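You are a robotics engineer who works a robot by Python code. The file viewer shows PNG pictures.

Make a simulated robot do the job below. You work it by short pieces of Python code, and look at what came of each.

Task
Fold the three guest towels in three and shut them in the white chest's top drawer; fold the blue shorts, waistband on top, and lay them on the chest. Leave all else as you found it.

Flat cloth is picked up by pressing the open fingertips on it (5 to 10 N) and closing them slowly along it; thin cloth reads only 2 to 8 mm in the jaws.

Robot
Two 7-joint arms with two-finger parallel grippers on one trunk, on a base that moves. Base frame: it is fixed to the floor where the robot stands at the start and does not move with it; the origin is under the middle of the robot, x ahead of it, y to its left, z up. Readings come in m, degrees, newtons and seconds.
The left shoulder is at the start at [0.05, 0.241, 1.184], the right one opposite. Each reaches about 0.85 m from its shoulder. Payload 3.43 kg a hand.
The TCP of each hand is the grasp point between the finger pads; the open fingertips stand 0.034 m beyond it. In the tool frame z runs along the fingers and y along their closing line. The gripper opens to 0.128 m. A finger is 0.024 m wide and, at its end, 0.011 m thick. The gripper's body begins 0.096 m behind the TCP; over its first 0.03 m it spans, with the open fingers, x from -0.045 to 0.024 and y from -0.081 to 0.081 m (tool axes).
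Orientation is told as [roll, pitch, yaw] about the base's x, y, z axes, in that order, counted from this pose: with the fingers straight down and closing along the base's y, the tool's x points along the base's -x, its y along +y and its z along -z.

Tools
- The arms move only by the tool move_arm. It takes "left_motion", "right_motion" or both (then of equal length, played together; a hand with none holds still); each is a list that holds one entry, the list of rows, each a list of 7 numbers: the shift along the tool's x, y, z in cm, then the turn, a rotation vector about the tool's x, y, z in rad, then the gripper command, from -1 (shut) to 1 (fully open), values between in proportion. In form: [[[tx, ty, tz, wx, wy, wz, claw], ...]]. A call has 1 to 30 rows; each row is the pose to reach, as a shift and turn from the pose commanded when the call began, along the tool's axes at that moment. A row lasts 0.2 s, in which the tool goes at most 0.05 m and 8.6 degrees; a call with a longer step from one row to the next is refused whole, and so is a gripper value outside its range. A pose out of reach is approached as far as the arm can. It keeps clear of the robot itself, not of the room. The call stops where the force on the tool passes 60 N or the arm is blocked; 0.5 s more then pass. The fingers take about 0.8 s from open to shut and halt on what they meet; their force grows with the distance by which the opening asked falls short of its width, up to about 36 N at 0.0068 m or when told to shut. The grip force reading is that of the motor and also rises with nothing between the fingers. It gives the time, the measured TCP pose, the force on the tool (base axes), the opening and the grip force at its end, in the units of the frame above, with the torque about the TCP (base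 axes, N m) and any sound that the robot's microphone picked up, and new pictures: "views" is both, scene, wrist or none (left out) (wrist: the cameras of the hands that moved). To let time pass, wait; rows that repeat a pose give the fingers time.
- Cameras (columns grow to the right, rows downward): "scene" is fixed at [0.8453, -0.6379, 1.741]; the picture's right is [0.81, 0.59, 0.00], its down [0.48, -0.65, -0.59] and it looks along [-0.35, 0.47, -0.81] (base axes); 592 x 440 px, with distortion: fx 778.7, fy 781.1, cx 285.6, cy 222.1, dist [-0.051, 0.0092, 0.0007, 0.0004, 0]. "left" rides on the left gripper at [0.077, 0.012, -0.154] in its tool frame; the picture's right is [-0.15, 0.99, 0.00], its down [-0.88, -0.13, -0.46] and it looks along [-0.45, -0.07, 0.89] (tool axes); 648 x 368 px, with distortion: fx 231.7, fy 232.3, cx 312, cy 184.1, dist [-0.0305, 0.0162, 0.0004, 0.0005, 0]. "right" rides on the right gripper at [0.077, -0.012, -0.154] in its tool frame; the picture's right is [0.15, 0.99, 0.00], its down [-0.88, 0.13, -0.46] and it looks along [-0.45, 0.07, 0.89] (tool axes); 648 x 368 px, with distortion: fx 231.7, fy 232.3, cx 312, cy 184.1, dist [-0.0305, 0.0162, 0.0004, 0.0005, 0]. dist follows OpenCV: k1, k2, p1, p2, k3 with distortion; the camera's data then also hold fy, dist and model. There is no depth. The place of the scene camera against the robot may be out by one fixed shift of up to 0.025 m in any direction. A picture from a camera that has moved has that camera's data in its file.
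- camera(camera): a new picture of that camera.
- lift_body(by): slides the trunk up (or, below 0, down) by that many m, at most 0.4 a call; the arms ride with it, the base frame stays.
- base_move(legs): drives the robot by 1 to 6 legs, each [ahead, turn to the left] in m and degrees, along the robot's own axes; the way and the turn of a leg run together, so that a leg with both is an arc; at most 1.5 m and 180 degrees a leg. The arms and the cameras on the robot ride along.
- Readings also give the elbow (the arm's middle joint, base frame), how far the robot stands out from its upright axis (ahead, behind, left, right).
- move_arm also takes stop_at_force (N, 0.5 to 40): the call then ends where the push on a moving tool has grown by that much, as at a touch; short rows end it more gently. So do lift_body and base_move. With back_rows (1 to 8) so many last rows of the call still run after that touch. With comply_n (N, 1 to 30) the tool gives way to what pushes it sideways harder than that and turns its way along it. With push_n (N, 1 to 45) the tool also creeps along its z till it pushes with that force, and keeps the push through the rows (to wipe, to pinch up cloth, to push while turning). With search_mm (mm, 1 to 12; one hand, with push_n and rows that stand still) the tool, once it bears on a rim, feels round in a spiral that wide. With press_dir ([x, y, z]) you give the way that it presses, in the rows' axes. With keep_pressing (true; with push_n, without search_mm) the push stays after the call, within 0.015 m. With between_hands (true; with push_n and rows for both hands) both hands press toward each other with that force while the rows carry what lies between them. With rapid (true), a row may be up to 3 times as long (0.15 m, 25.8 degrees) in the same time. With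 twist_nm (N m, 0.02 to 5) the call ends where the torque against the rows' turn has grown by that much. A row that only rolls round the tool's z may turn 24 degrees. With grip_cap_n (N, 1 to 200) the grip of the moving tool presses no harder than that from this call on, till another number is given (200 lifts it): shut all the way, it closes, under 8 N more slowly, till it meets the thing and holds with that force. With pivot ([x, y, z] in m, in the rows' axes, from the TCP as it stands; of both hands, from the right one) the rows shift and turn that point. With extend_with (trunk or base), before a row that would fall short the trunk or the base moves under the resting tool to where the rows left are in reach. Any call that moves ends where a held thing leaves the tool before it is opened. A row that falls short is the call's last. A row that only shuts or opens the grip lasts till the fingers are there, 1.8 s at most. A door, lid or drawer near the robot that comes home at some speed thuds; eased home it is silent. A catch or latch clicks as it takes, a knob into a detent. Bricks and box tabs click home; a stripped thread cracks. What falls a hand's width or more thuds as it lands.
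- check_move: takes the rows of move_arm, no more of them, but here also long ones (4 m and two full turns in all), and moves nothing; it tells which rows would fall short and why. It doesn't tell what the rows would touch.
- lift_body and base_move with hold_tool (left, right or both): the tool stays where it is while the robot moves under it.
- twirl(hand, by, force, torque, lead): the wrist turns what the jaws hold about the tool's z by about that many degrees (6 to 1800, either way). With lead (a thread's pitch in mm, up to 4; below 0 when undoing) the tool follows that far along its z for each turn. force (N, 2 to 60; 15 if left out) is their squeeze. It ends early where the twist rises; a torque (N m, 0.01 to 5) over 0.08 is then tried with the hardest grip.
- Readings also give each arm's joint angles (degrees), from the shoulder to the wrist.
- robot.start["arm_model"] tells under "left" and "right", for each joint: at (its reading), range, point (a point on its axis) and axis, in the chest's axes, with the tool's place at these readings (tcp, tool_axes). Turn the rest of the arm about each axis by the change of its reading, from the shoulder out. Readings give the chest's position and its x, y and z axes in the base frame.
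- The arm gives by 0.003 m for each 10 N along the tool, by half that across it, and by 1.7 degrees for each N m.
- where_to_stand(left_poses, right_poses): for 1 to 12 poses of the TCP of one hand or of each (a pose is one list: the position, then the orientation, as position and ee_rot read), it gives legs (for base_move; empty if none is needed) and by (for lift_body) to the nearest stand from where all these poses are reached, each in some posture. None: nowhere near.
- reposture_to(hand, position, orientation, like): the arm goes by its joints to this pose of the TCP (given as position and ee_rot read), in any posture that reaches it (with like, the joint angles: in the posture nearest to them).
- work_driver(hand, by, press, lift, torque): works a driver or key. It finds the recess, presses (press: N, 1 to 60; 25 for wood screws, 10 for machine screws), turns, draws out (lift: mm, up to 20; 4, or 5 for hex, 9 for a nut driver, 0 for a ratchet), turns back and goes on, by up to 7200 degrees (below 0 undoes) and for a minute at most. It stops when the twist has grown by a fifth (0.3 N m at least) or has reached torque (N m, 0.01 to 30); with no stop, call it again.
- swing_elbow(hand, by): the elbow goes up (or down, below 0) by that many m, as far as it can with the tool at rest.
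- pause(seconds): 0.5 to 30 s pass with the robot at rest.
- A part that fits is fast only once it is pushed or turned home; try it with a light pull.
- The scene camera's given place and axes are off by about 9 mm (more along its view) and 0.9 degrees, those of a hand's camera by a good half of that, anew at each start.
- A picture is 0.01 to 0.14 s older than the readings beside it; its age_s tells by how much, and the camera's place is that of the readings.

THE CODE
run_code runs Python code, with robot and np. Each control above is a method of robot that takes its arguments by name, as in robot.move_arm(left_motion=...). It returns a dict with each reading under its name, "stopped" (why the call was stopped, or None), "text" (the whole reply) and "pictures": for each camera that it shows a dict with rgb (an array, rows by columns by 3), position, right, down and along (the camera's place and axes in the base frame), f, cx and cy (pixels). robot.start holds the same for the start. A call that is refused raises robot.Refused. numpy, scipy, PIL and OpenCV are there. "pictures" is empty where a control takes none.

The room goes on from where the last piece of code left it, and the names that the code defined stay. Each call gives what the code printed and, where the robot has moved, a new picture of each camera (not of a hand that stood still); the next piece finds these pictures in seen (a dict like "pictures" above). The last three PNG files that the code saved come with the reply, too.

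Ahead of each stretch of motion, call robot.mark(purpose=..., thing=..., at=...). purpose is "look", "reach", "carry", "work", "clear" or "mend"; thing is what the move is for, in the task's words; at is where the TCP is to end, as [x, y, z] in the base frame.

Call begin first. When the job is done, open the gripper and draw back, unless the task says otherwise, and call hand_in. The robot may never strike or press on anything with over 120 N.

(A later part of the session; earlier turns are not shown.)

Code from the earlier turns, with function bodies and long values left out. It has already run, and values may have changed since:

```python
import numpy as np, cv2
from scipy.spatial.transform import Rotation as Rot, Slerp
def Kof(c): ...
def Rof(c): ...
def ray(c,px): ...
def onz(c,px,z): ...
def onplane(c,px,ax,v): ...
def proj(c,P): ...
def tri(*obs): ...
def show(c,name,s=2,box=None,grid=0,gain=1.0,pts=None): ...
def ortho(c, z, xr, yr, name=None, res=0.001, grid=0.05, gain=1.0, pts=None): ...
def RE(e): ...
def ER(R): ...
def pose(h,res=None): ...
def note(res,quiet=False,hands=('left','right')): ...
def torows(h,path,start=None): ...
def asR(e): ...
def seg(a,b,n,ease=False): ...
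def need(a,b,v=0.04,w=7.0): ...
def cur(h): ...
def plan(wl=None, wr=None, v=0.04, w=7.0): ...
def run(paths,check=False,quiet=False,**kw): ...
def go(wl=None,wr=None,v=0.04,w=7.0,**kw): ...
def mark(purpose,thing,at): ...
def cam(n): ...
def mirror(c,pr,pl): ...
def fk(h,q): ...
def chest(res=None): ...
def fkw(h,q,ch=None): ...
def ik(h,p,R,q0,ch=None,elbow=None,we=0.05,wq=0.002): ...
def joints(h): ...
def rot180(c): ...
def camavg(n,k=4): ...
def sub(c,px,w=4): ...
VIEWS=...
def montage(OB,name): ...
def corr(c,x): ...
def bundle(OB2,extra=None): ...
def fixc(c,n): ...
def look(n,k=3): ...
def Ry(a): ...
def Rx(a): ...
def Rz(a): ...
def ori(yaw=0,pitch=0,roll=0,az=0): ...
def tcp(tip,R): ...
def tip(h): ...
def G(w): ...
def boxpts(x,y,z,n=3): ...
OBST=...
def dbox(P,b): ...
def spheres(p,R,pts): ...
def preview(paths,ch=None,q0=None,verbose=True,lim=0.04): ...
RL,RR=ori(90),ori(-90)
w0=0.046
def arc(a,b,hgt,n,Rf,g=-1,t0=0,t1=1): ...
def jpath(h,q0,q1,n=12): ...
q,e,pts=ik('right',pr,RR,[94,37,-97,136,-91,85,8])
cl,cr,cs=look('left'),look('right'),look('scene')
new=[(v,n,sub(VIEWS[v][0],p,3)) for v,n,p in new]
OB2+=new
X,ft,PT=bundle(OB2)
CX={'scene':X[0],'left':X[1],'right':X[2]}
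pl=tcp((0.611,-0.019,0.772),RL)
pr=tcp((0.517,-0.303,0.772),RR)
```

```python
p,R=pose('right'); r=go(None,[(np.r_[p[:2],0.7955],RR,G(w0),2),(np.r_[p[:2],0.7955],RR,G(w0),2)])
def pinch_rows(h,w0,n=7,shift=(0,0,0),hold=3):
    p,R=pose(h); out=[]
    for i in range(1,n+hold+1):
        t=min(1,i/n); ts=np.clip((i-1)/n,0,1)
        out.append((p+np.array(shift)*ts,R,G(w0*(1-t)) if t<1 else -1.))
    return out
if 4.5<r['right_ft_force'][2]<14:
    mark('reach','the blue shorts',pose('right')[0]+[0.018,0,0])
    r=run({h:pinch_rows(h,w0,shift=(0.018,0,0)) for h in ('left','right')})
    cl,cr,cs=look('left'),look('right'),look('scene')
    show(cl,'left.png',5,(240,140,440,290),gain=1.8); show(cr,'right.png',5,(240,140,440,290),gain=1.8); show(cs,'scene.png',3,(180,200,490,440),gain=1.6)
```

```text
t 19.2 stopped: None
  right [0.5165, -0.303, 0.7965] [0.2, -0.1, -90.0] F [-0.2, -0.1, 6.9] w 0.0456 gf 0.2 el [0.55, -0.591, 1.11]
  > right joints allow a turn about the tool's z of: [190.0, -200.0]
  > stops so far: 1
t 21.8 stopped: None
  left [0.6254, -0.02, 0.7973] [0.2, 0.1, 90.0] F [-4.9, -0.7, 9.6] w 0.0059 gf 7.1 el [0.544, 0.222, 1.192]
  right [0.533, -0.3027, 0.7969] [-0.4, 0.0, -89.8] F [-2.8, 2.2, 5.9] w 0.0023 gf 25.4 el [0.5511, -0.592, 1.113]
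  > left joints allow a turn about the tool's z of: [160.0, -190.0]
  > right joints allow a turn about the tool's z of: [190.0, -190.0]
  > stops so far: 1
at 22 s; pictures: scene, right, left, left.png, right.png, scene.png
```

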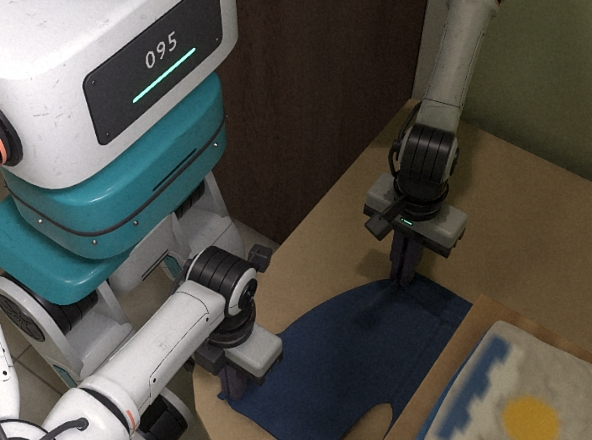

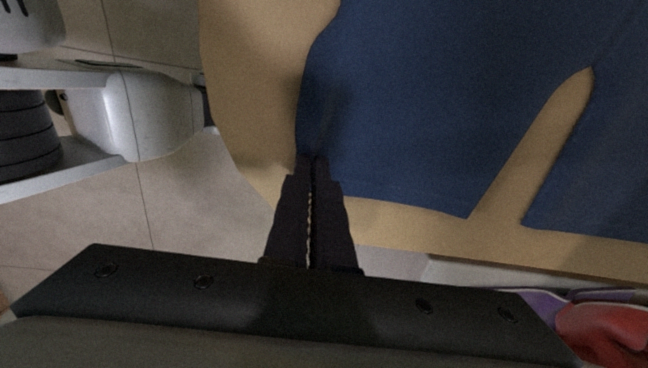

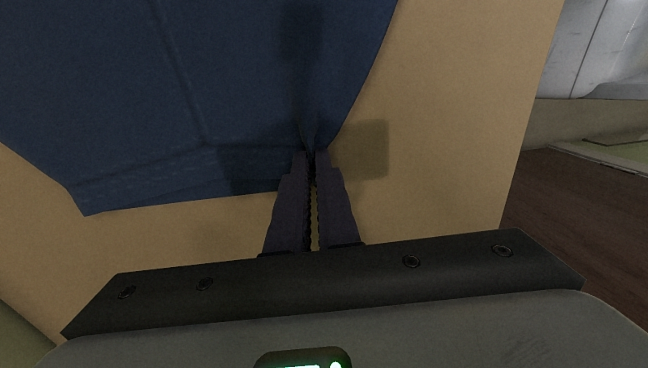

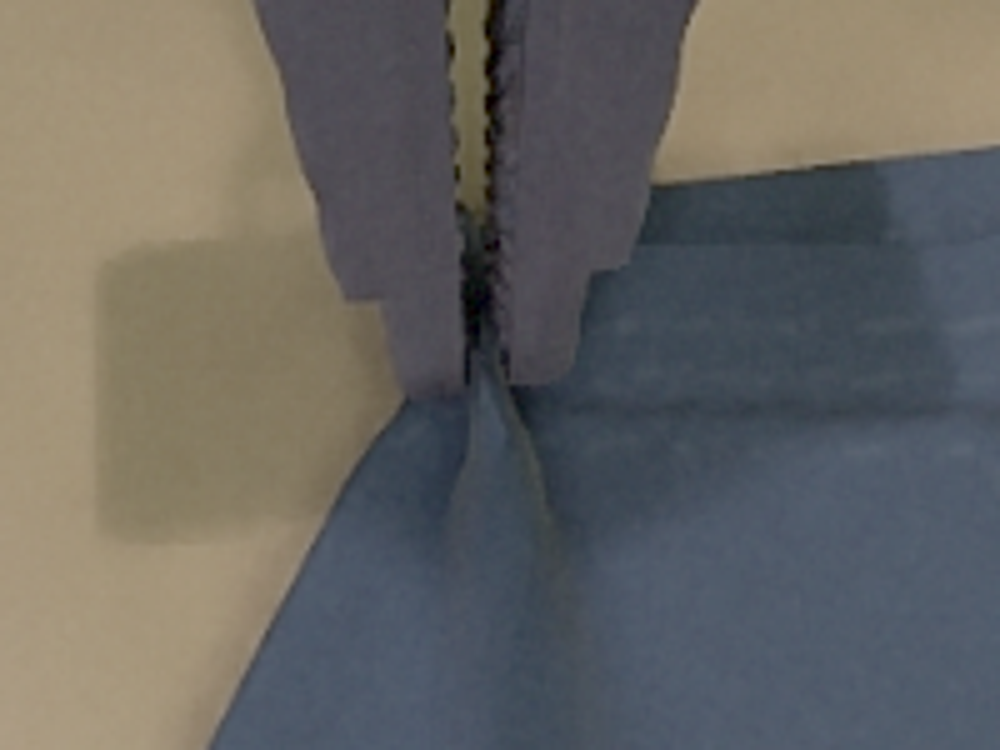

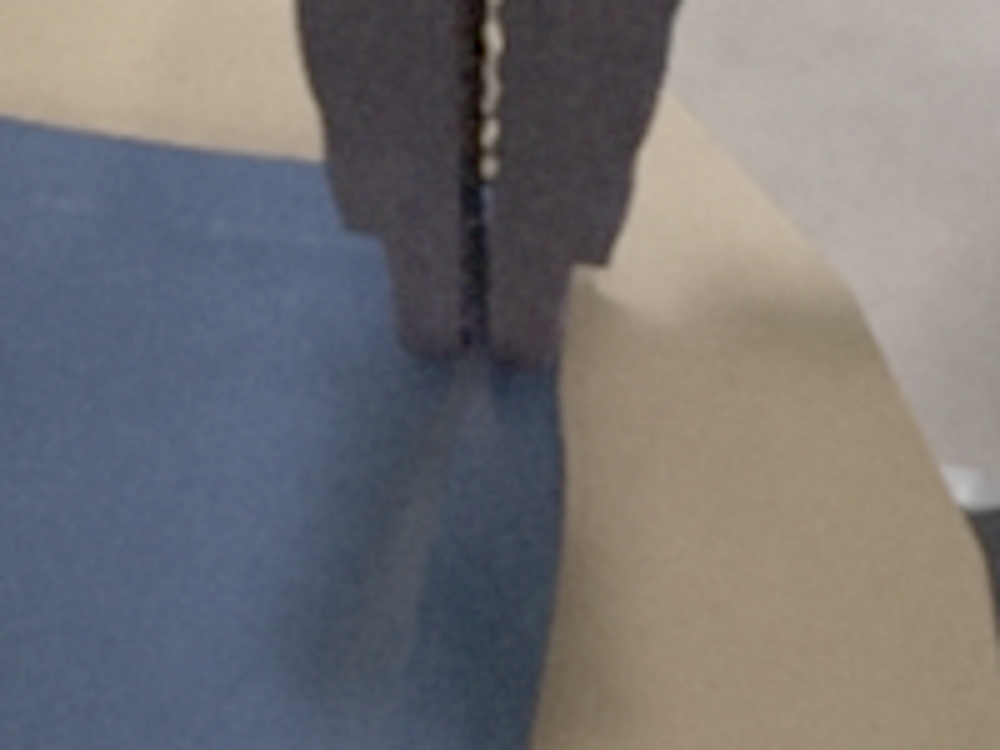

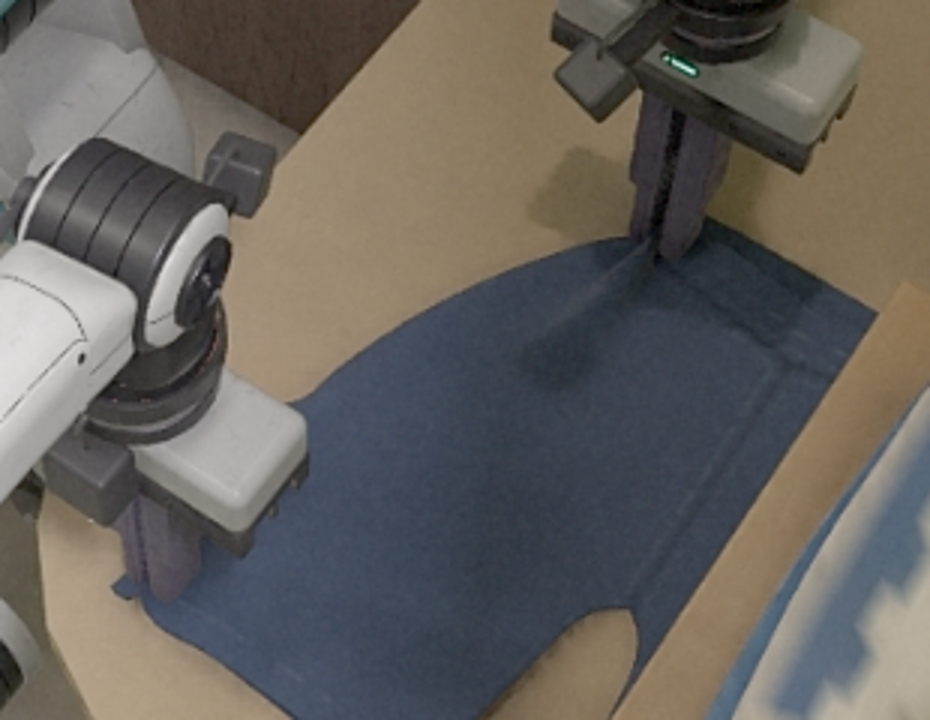

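```python
tl,tr=tip('left'),tip('right')
sm=lambda x:(lambda u:u*u*(3-2*u))(np.clip(x,0,1))
f1={'left':arc(tl,(0.802,-0.023,0.785),0.065,18,lambda t:ori(90)),'right':arc(tr,(0.884,-0.311,0.785),0.125,18,lambda t:ori(-90,-50*sm(t/0.7)))}
preview(f1,lim=0.08); rr=run(f1,check=True)
if 'every row' in rr['text']:
    mark('work','the blue shorts',f1['right'][-1][0])
    r=run({h:f1[h][:9] for h in f1})
```

```text
left ikerr 0.0000 {'shelf': (0.053, 'body', 12), 'wallL': (0.042, 'elb', 2)} 
   qend [  89.   22. -116.   66.  -79.   66.  -49.] elbow [0.58 0.14 1.17] q7 -49.0 -15.0 q6 60.0 69.0
right ikerr 0.0000 {'shelf': (0.017, 'body', 13), 'table': (0.048, 'body', 17), 'chest': (0.06, 'body', 17)} 
   qend [  76.   24. -114.   88. -162.   57.   12.] elbow [ 0.57 -0.55  1.11] q7 8.0 15.0 q6 57.0 87.0
every row is in reach
t 24.2 stopped: None
  left [0.7166, -0.0209, 0.8692] [-0.4, -0.1, 90.1] F [-0.1, -0.6, -0.5] w 0.0055 gf 5.9 el [0.553, 0.204, 1.221]
  right [0.6879, -0.3078, 0.9239] [40.3, -0.1, -90.4] F [-1.7, 2.3, 0.3] w 0.0023 gf 25.3 el [0.557, -0.597, 1.178]
  > left joints allow a turn about the tool's z of: [140.0, -210.0]
  > right joints allow a turn about the tool's z of: [190.0, -220.0]
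  > stops so far: 1
at 24 s; pictures: scene, right, left
```

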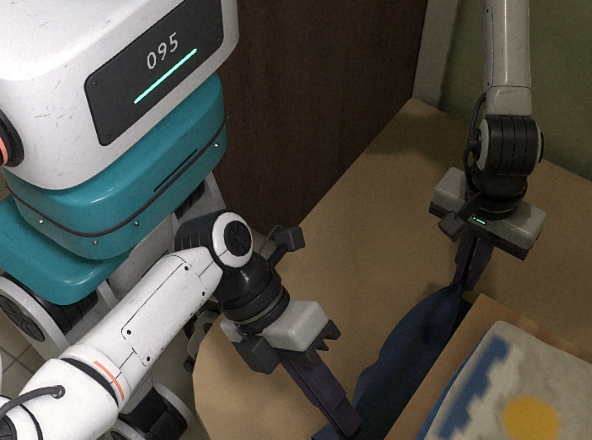

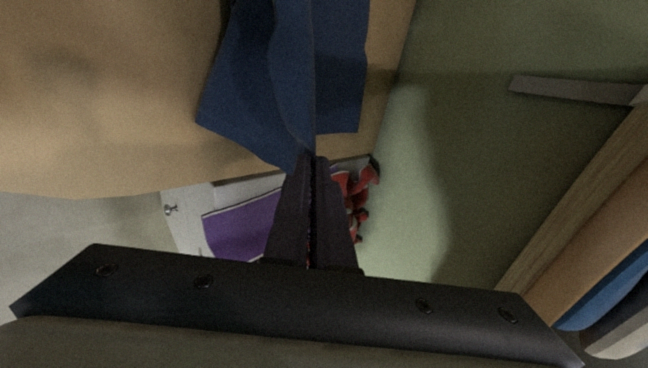

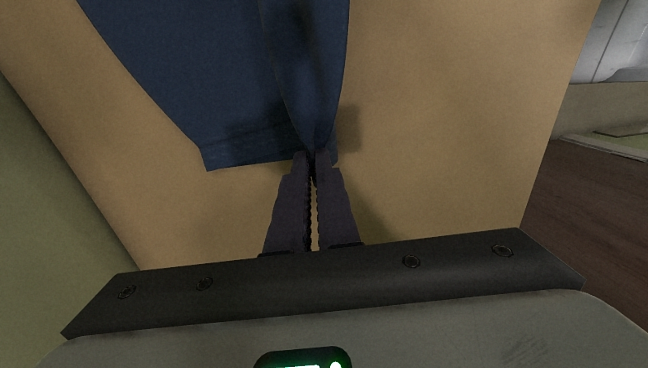

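```python
c=corr(seen['right'],CX['right'])
print(onz(c,(196,122),0.768),onz(c,(358,131),0.768),'bracket',onplane(c,(512,84),0,1.0),onplane(c,(640,96),0,1.0))
tl,tr=tip('left'),tip('right')
def smooth(keys,n):
    # keys: list of (tip, R, g); chord-length spline, eased at the end
    from scipy.interpolate import PchipInterpolator
    P=np.array([k[0] for k in keys],float); Rs=Rot.from_matrix(np.array([asR(k[1]) for k in keys]))
    d=np.linalg.norm(np.diff(P,axis=0),axis=1)+0.15*(Rs[:-1].inv()*Rs[1:]).magnitude()+1e-4
    u=np.r_[0,np.cumsum(d)]/d.sum(); t=np.linspace(0,1,n+1)[1:]; t=0.6*t+0.4*(3*t*t-2*t**3); t=np.clip(t,0,1); u[-1]=1
    PP=PchipInterpolator(u,P)(t); RRs=Slerp(u,Rs)(t).as_matrix(); gg=np.interp(t,u,[k[2] for k in keys])
    return [(tcp(a,b),b,float(g)) for a,b,g in zip(PP,RRs,gg)]
f2={'left':f1['left'][9:]+[f1['left'][-1]],'right':smooth([(tr,pose('right')[1],-1),((0.79,-0.309,0.855),ori(-90,-50),-1),((0.884,-0.311,0.785),ori(-90,-50),-1)],10)}
preview(f2,lim=0.08); rr=run(f2,check=True)
if 'every row' in rr['text']:
    r=run(f2)
    cl,cr,cs=look('left'),look('right'),look('scene')
    show(cl,'left.png',2,gain=1.8); show(cr,'right.png',2,gain=1.8)
```

```text
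[ 0.6569 -0.3034  0.768 ] [ 0.9339 -0.3278  0.768 ] bracket [ 1.     -0.2142  0.9451] [ 1.     -0.212   1.0478]
left ikerr 0.0000 {'shelf': (0.053, 'body', 3), 'wallL': (0.069, 'elb', 0)} 
   qend [  90.   22. -116.   66.  -79.   66.  -48.] elbow [0.58 0.15 1.17] q7 -48.0 -34.0 q6 66.0 69.0
right ikerr 0.0000 {'shelf': (0.054, 'body', 5), 'table': (0.048, 'body', 9), 'chest': (0.06, 'body', 9)} 
   qend [  77.   24. -115.   88. -162.   57.   13.] elbow [ 0.57 -0.55  1.11] q7 13.0 16.0 q6 57.0 84.0
every row is in reach
t 27.7 stopped: None
  left [0.8016, -0.0232, 0.8198] [-0.1, 0.3, 90.1] F [-0.1, -2.7, -1.5] w 0.0055 gf 6.0 el [0.582, 0.147, 1.172]
  right [0.8572, -0.3101, 0.8061] [50.0, -0.1, -89.6] F [-3.0, 3.4, 1.2] w 0.0023 gf 25.3 el [0.571, -0.548, 1.109]
  > left joints allow a turn about the tool's z of: [120.0, -230.0]
  > right joints allow a turn about the tool's z of: [160.0, -210.0]
  > stops so far: 1
at 28 s; pictures: scene, right, left, left.png, right.png
```

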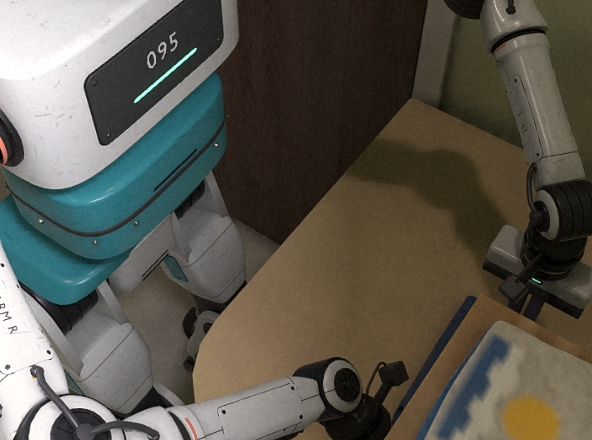

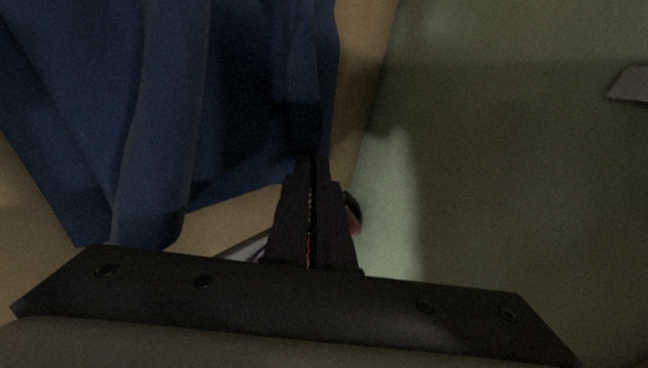

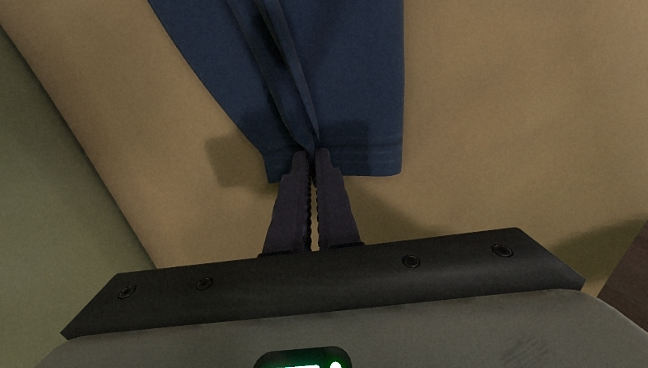

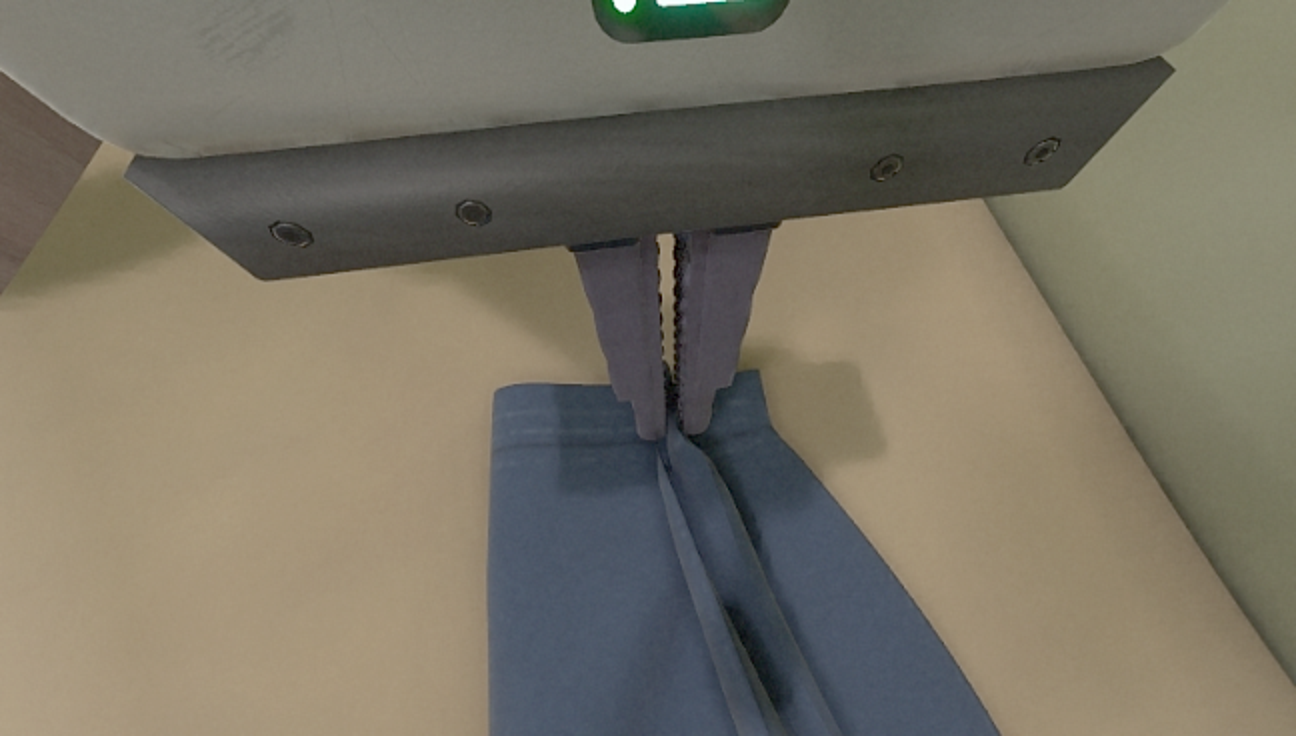

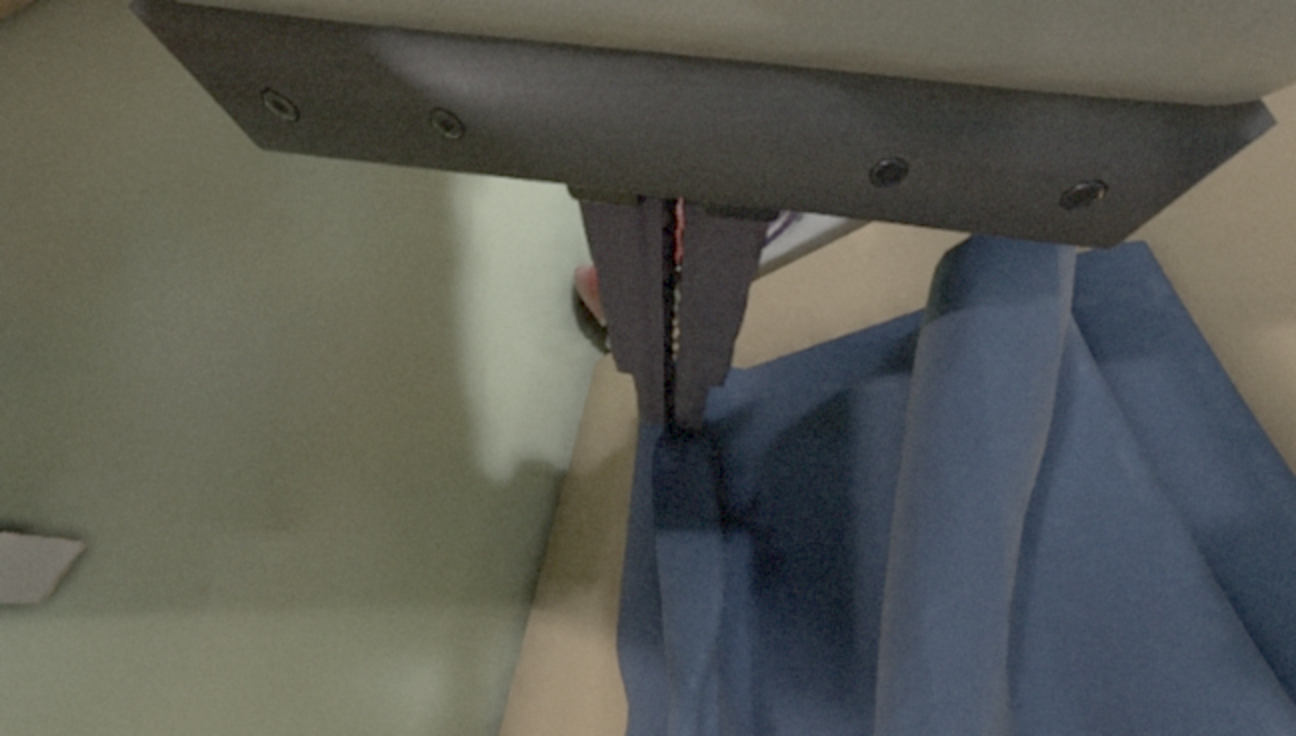

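```python
ortho(cr,0.772,(0.65,1.0),(-0.42,-0.1),'a.png',res=0.0004,gain=1.8,pts=[PT[k] for k in ('P1','P2','P3','P4','P5','P6')]);
ortho(cl,0.772,(0.65,1.0),(-0.15,0.1),'b.png',res=0.0004,gain=1.8,pts=[PT[k] for k in ('P1','P2','P3','P4','P5','P6')]);
ortho(cs,0.772,(0.6,0.8),(-0.35,0.05),'c.png',res=0.0004,gain=1.8);
```

```text
at 28 s; pictures: a.png, b.png, c.png
```

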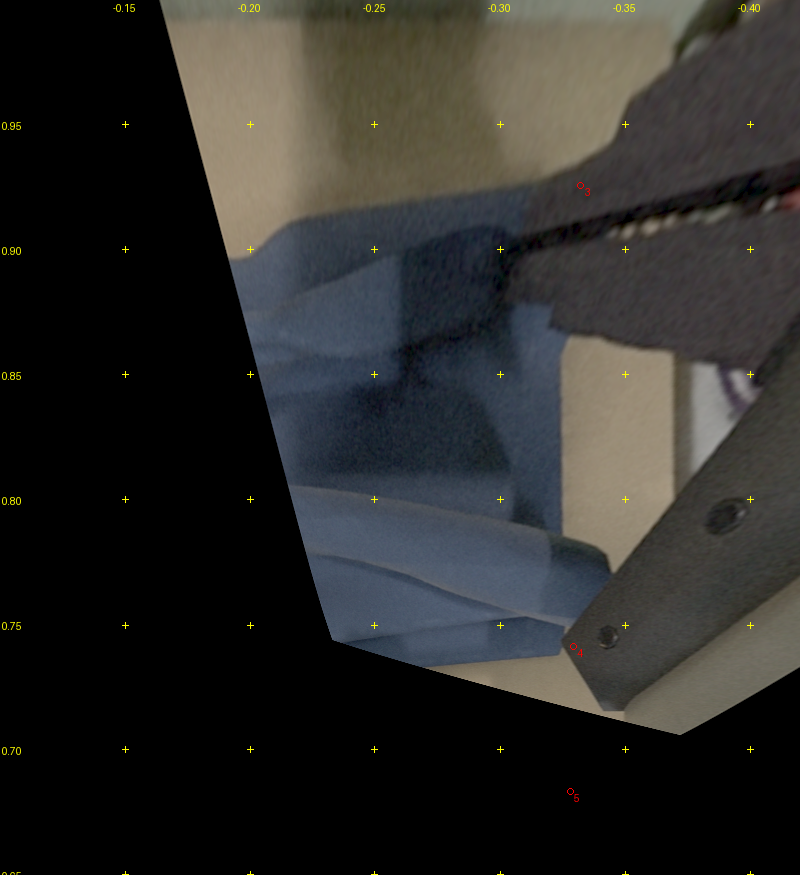

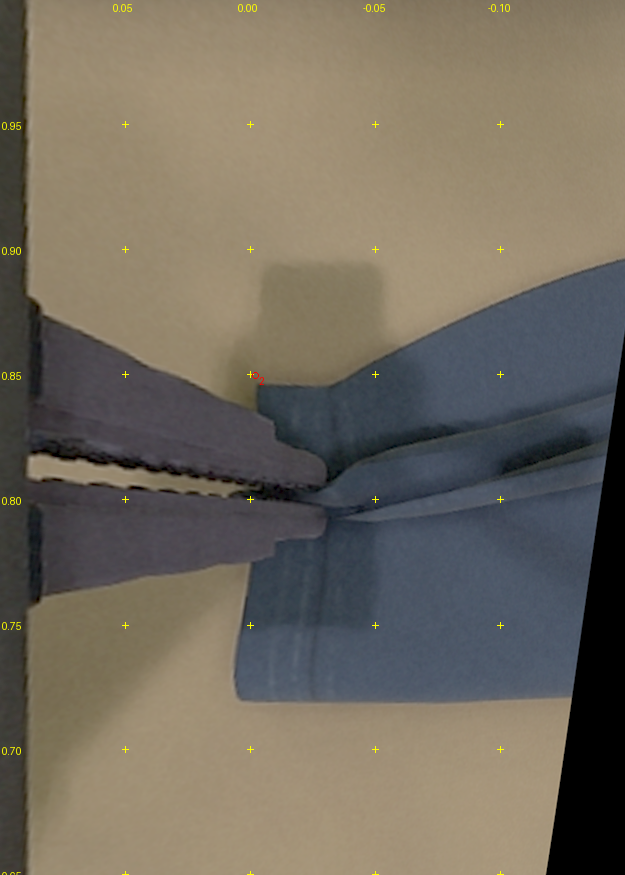

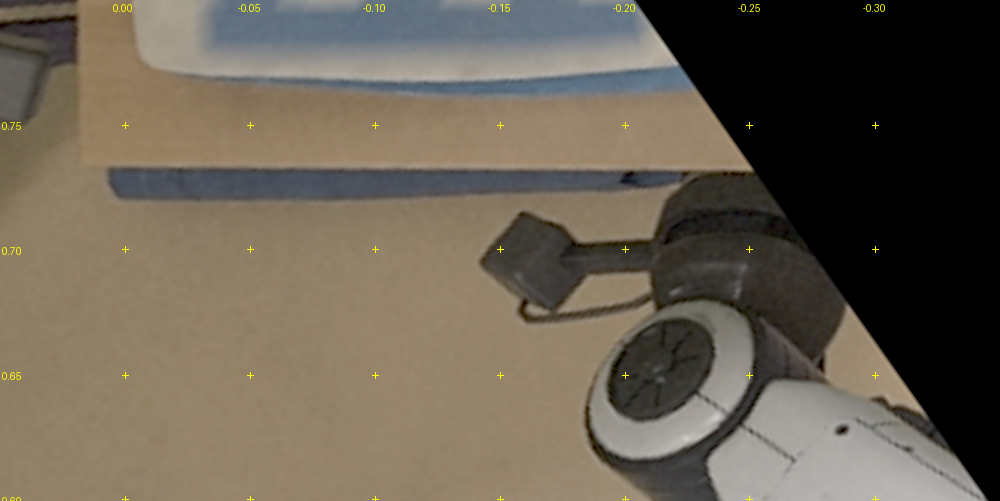

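```python
RL=ori(90); RRt=ori(-90,-50); dL=np.array([1.,0,0]); dR=RRt[:,1]*np.sign(RRt[0,1]); print(dR)
def T(tp,R,w,n=1): return (tcp(tp,R),R,G(w) if w>0 else -1.,n)
wl=[T((0.806,-0.023,0.782),RL,0,2),T(np.array((0.806,-0.023,0.782))+dL*0.02,RL,0.04,3),T(np.array((0.808,-0.023,0.781))+dL*0.02,RL,0.04,1),T(np.array((0.862,-0.023,0.779))+dL*0.02,RL,0.04,4),T((0.87,-0.023,0.83),ori(90,-10),0.04,2)]
wr=[T((0.897,-0.311,0.786),RRt,0,2),T(np.array((0.897,-0.311,0.786))+dR*0.02,RRt,0.04,3),T(np.array((0.899,-0.311,0.786))+dR*0.02,RRt,0.04,1),T(np.array((0.94,-0.311,0.784))+dR*0.02,RRt,0.04,4),T((0.925,-0.311,0.845),RRt,0.04,2)]
wl+=[T((0.76,-0.0,0.90),ori(60,-15),0.05,5)]; wr+=[T((0.76,-0.33,0.87),ori(-70,-45),0.05,5)]
P=plan(wl,wr); preview(P,lim=0.08); rr=run(P,check=True)
if 'every row' in rr['text']:
    mark('clear','the blue shorts',wr[-1][0])
    r=run(P)
    cl,cr,cs=look('left'),look('right'),look('scene')
    show(cl,'left.png',2,gain=1.8); show(cr,'right.png',2,gain=1.8)
```

```text
[0.6428 0.     0.766 ]
left ikerr 0.0005 {'shelf': (0.052, 'body', 11), 'wallL': (0.033, 'elb', 16), 'wallF': (0.041, 'body', 9)} 
   qend [ 108.   41. -118.  105.  -94.   65.  -56.] elbow [0.53 0.23 1.25] q7 -79.0 -49.0 q6 63.0 76.0
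right ikerr 0.0000 {'shelf': (-0.007, 'wr', 11), 'table': (0.048, 'body', 0), 'chest': (0.06, 'body', 0)} 
   qend [  94.   35. -120.  124. -151.   74.   -1.] elbow [ 0.55 -0.6   1.19] q7 -1.0 12.0 q6 47.0 74.0
every row is in reach
t 32.7 stopped: None
  left [0.7515, 0.0001, 0.9332] [-12.6, -7.6, 60.6] F [-1.1, -0.4, -0.4] w 0.0503 gf 0.1 el [0.526, 0.229, 1.261]
  right [0.7369, -0.3299, 0.8947] [43.1, -13.8, -75.6] F [-2.4, 1.9, 1.5] w 0.0484 gf 0.1 el [0.555, -0.6, 1.193]
  > left joints allow a turn about the tool's z of: [110.0, -230.0]
  > right joints allow a turn about the tool's z of: [200.0, -190.0]
  > stops so far: 1
at 33 s; pictures: scene, right, left, left.png, right.png
```

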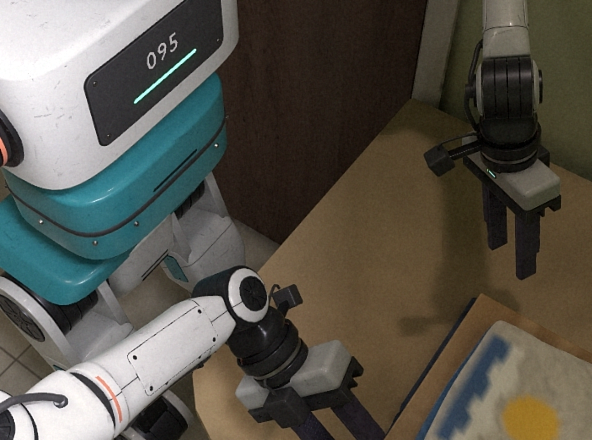

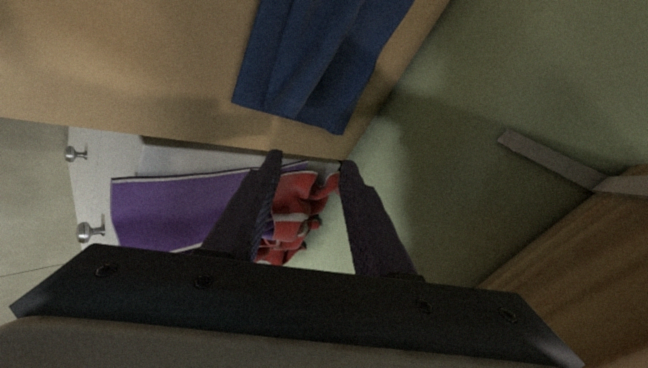

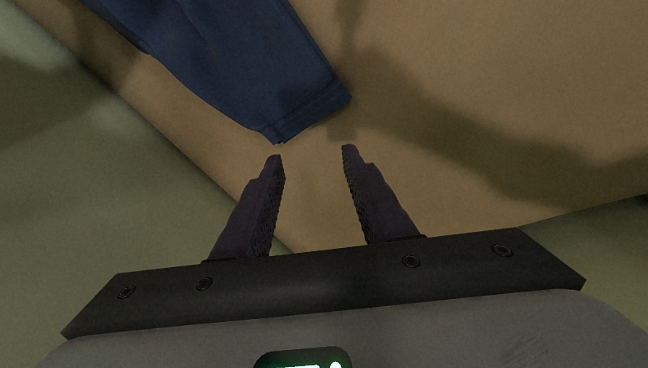

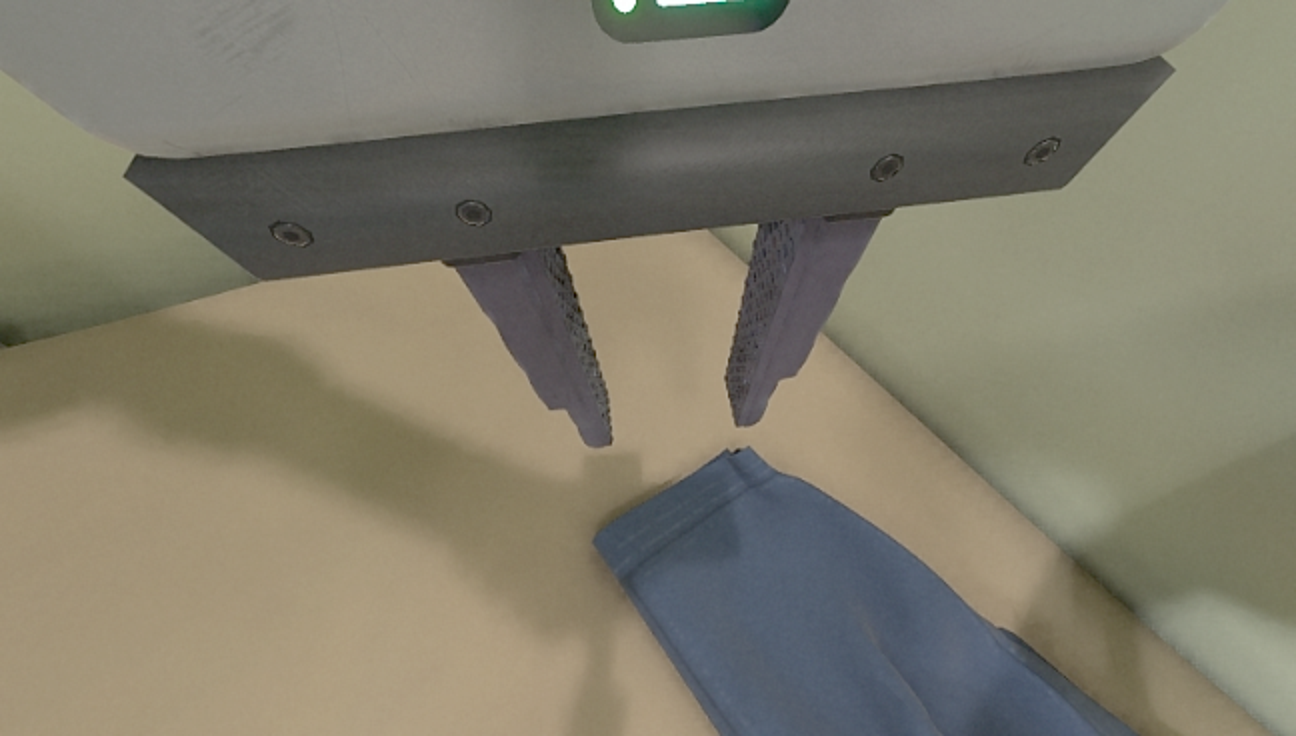

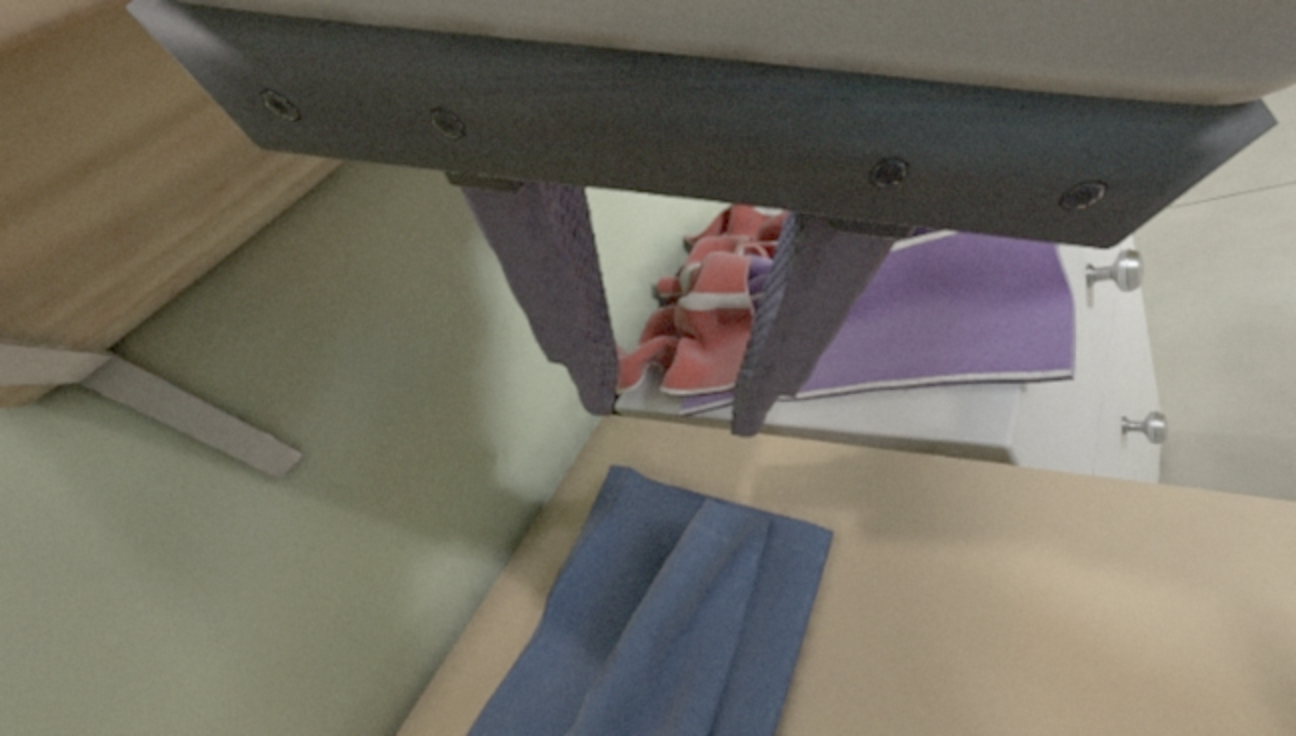

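```python
cr=look('right',8); cl=look('left',6)
ortho(cr,0.772,(0.68,1.0),(-0.40,-0.1),'a.png',res=0.0004,gain=1.8,pts=[PT[k] for k in ('P1','P2','P3','P4','P5','P6')]);
ortho(cl,0.772,(0.68,1.0),(-0.3,0.05),'b.png',res=0.0004,gain=1.8,pts=[PT[k] for k in ('P1','P2','P3','P4','P5','P6')]);
show(cr,'c.png',6,(230,215,430,368),gain=2)
```

```text
at 33 s; pictures: a.png, b.png, c.png
```

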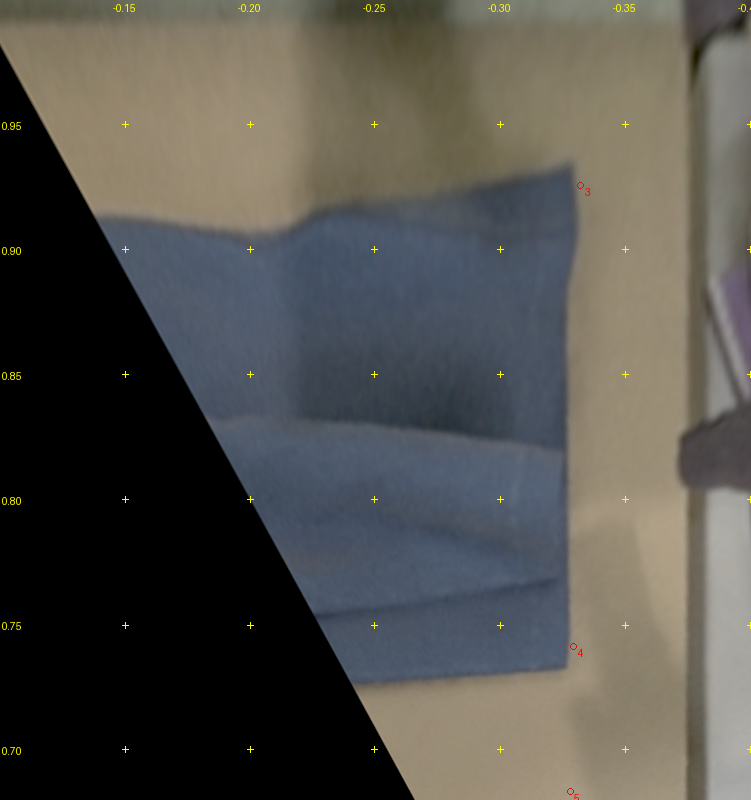

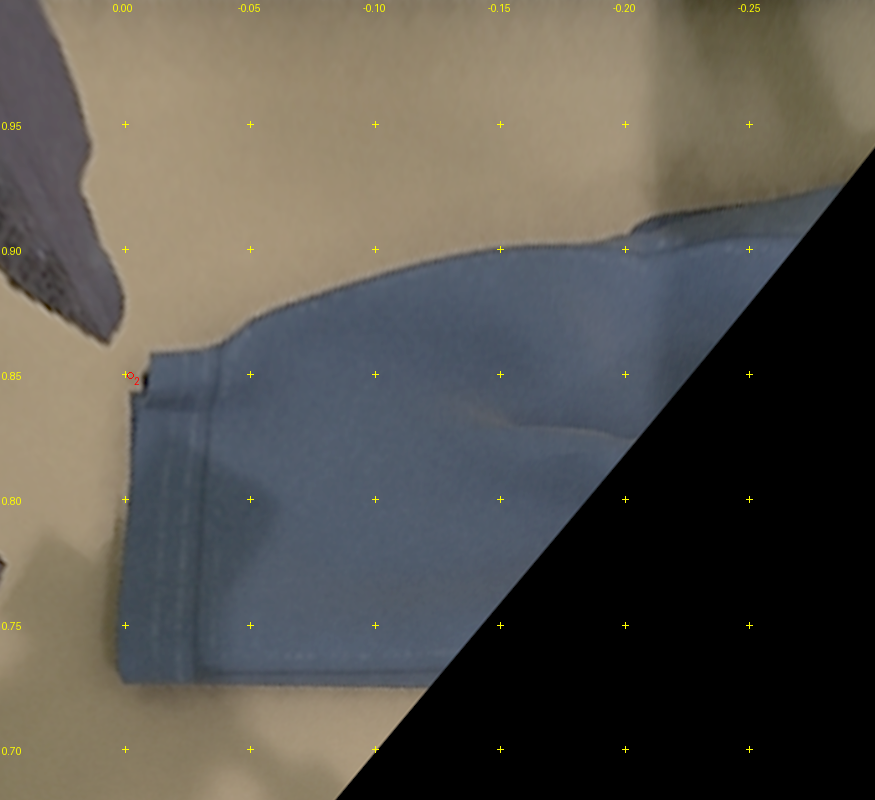

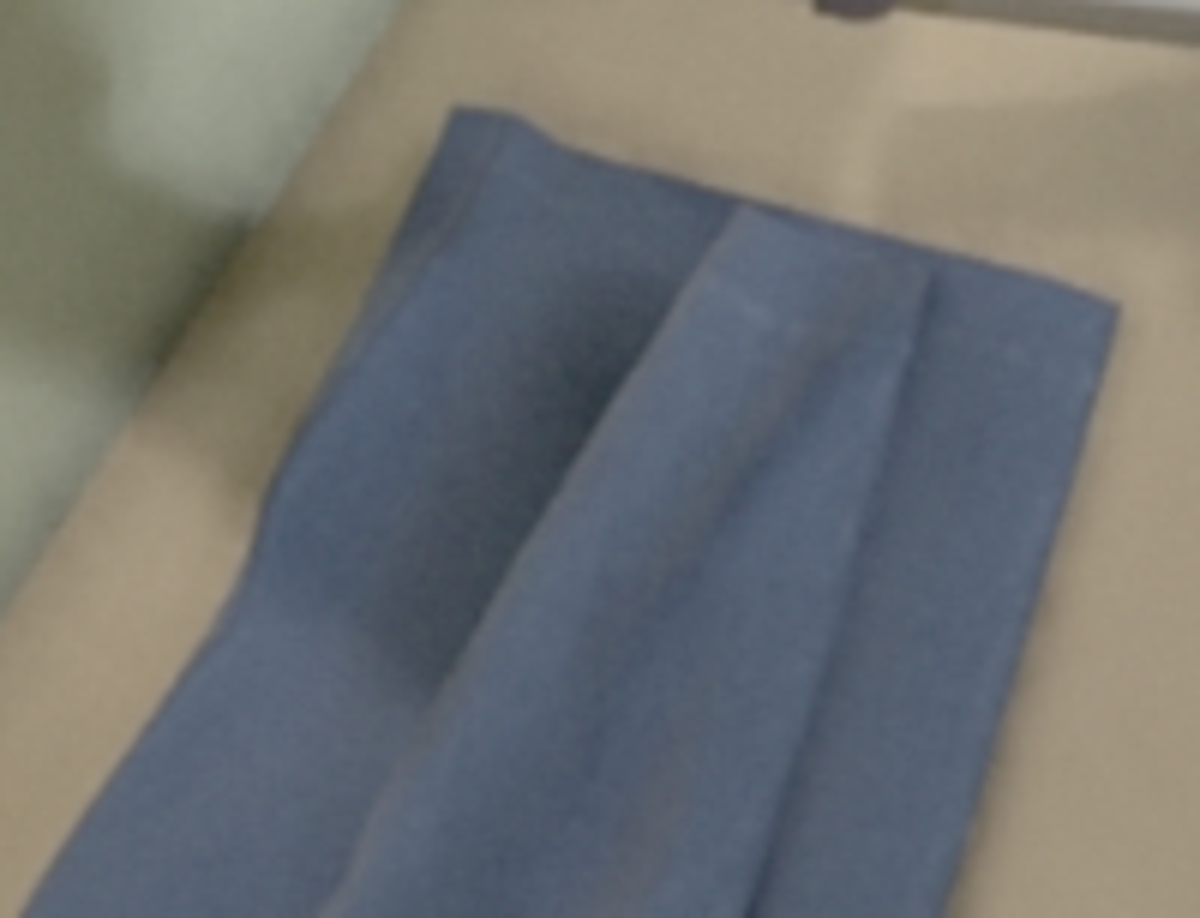

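```python
def safe(P,lim=0.012,ignore=(),**kw):
    ok=True
    for h,path in P.items():
        q=joints(h); worst={}; emax=0; qs=[]
        for i,(p,R,g) in enumerate(path):
            q,e,pts=ik(h,np.array(p),R,q); emax=max(emax,e); qs.append(q)
            for S,rad,nm in spheres(np.array(p),asR(R),pts):
                for k,b in OBST.items():
                    if k in ignore: continue
                    d=float(dbox(S,b).min()-rad)
                    if d<worst.get(k,(9,))[0]: worst[k]=(round(d,3),nm,i)
        qs=np.array(qs)
        print(h,'n',len(path),'ikerr %.4f'%emax,{k:v for k,v in worst.items() if v[0]<0.05},'qend',q.round(0),'elb',pts[3].round(2))
        if min(v[0] for v in worst.values())<lim: ok=False
    n=len(next(iter(P.values())))
    idx=list(range(n)) if n<=30 else sorted(set(np.linspace(0,n-1,30).round().astype(int)))
    t=robot.check_move(**{h+'_motion':[torows(h,[p[i] for i in idx])] for h,p in P.items()})['text']
    if 'every row' not in t: ok=False; print(t)
    print('OK' if ok else 'NOT OK'); return ok
Rs=ori(-10,-42); RW=ori(0,-28,-4)
print(RW[:,1],RW[:,2])
wr=[T((0.835,-0.29,0.825),Rs,0.045),T((0.852,-0.29,0.785),Rs,0.045,2),T((0.755,-0.29,0.783),Rs,0.045,8),T((0.72,-0.31,0.87),Rs,0.05,3)]
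wl=[T((0.77,-0.0,0.87),ori(10,-25),0.05),T((0.775,-0.005,0.855),ori(5,-27,-2),0.05),T((0.79,-0.017,0.825),RW,0.048),T((0.792,-0.017,0.815),RW,0.048)]
P=plan(wl,wr,w=8.3)
if safe(P):
    mark('work','the blue shorts',wr[-1][0])
    r=run(P)
    cl,cr,cs=look('left'),look('right',6),look('scene')
    show(cl,'left.png',2,gain=1.8); show(cr,'right.png',2,gain=1.8)
    ortho(cr,0.772,(0.68,1.0),(-0.40,0.02),'a.png',res=0.0005,gain=1.8,pts=[PT[k] for k in ('P1','P2','P3','P4','P5','P6')]);
```

```text
[ 0.      0.9976 -0.0698] [ 0.4695 -0.0616 -0.8808]
left n 21 ikerr 0.0000 {'wallL': (0.036, 'elb', 9)} qend [ 102.   36. -130.  106. -124.   45.  -91.] elb [0.55 0.22 1.22]
right n 21 ikerr 0.0000 {'shelf': (0.037, 'body', 2)} qend [ 109.   21. -134.  128. -143.   69.  -43.] elb [ 0.57 -0.54  1.26]
OK
t 37.5 stopped: None
  left [0.7764, -0.0154, 0.8443] [-4.6, -28.2, 2.2] F [0.3, -0.6, -0.8] w 0.0476 gf 0.1 el [0.54, 0.226, 1.204]
  right [0.697, -0.3097, 0.895] [8.8, -41.5, -13.6] F [-2.3, 1.1, -0.3] w 0.0503 gf 0.1 el [0.572, -0.562, 1.227]
  > left joints allow a turn about the tool's z of: [90.0, -320.0]
  > right joints allow a turn about the tool's z of: [260.0, -140.0]
  > stops so far: 1
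at 38 s; pictures: scene, right, left, left.png, right.png, a.png
```

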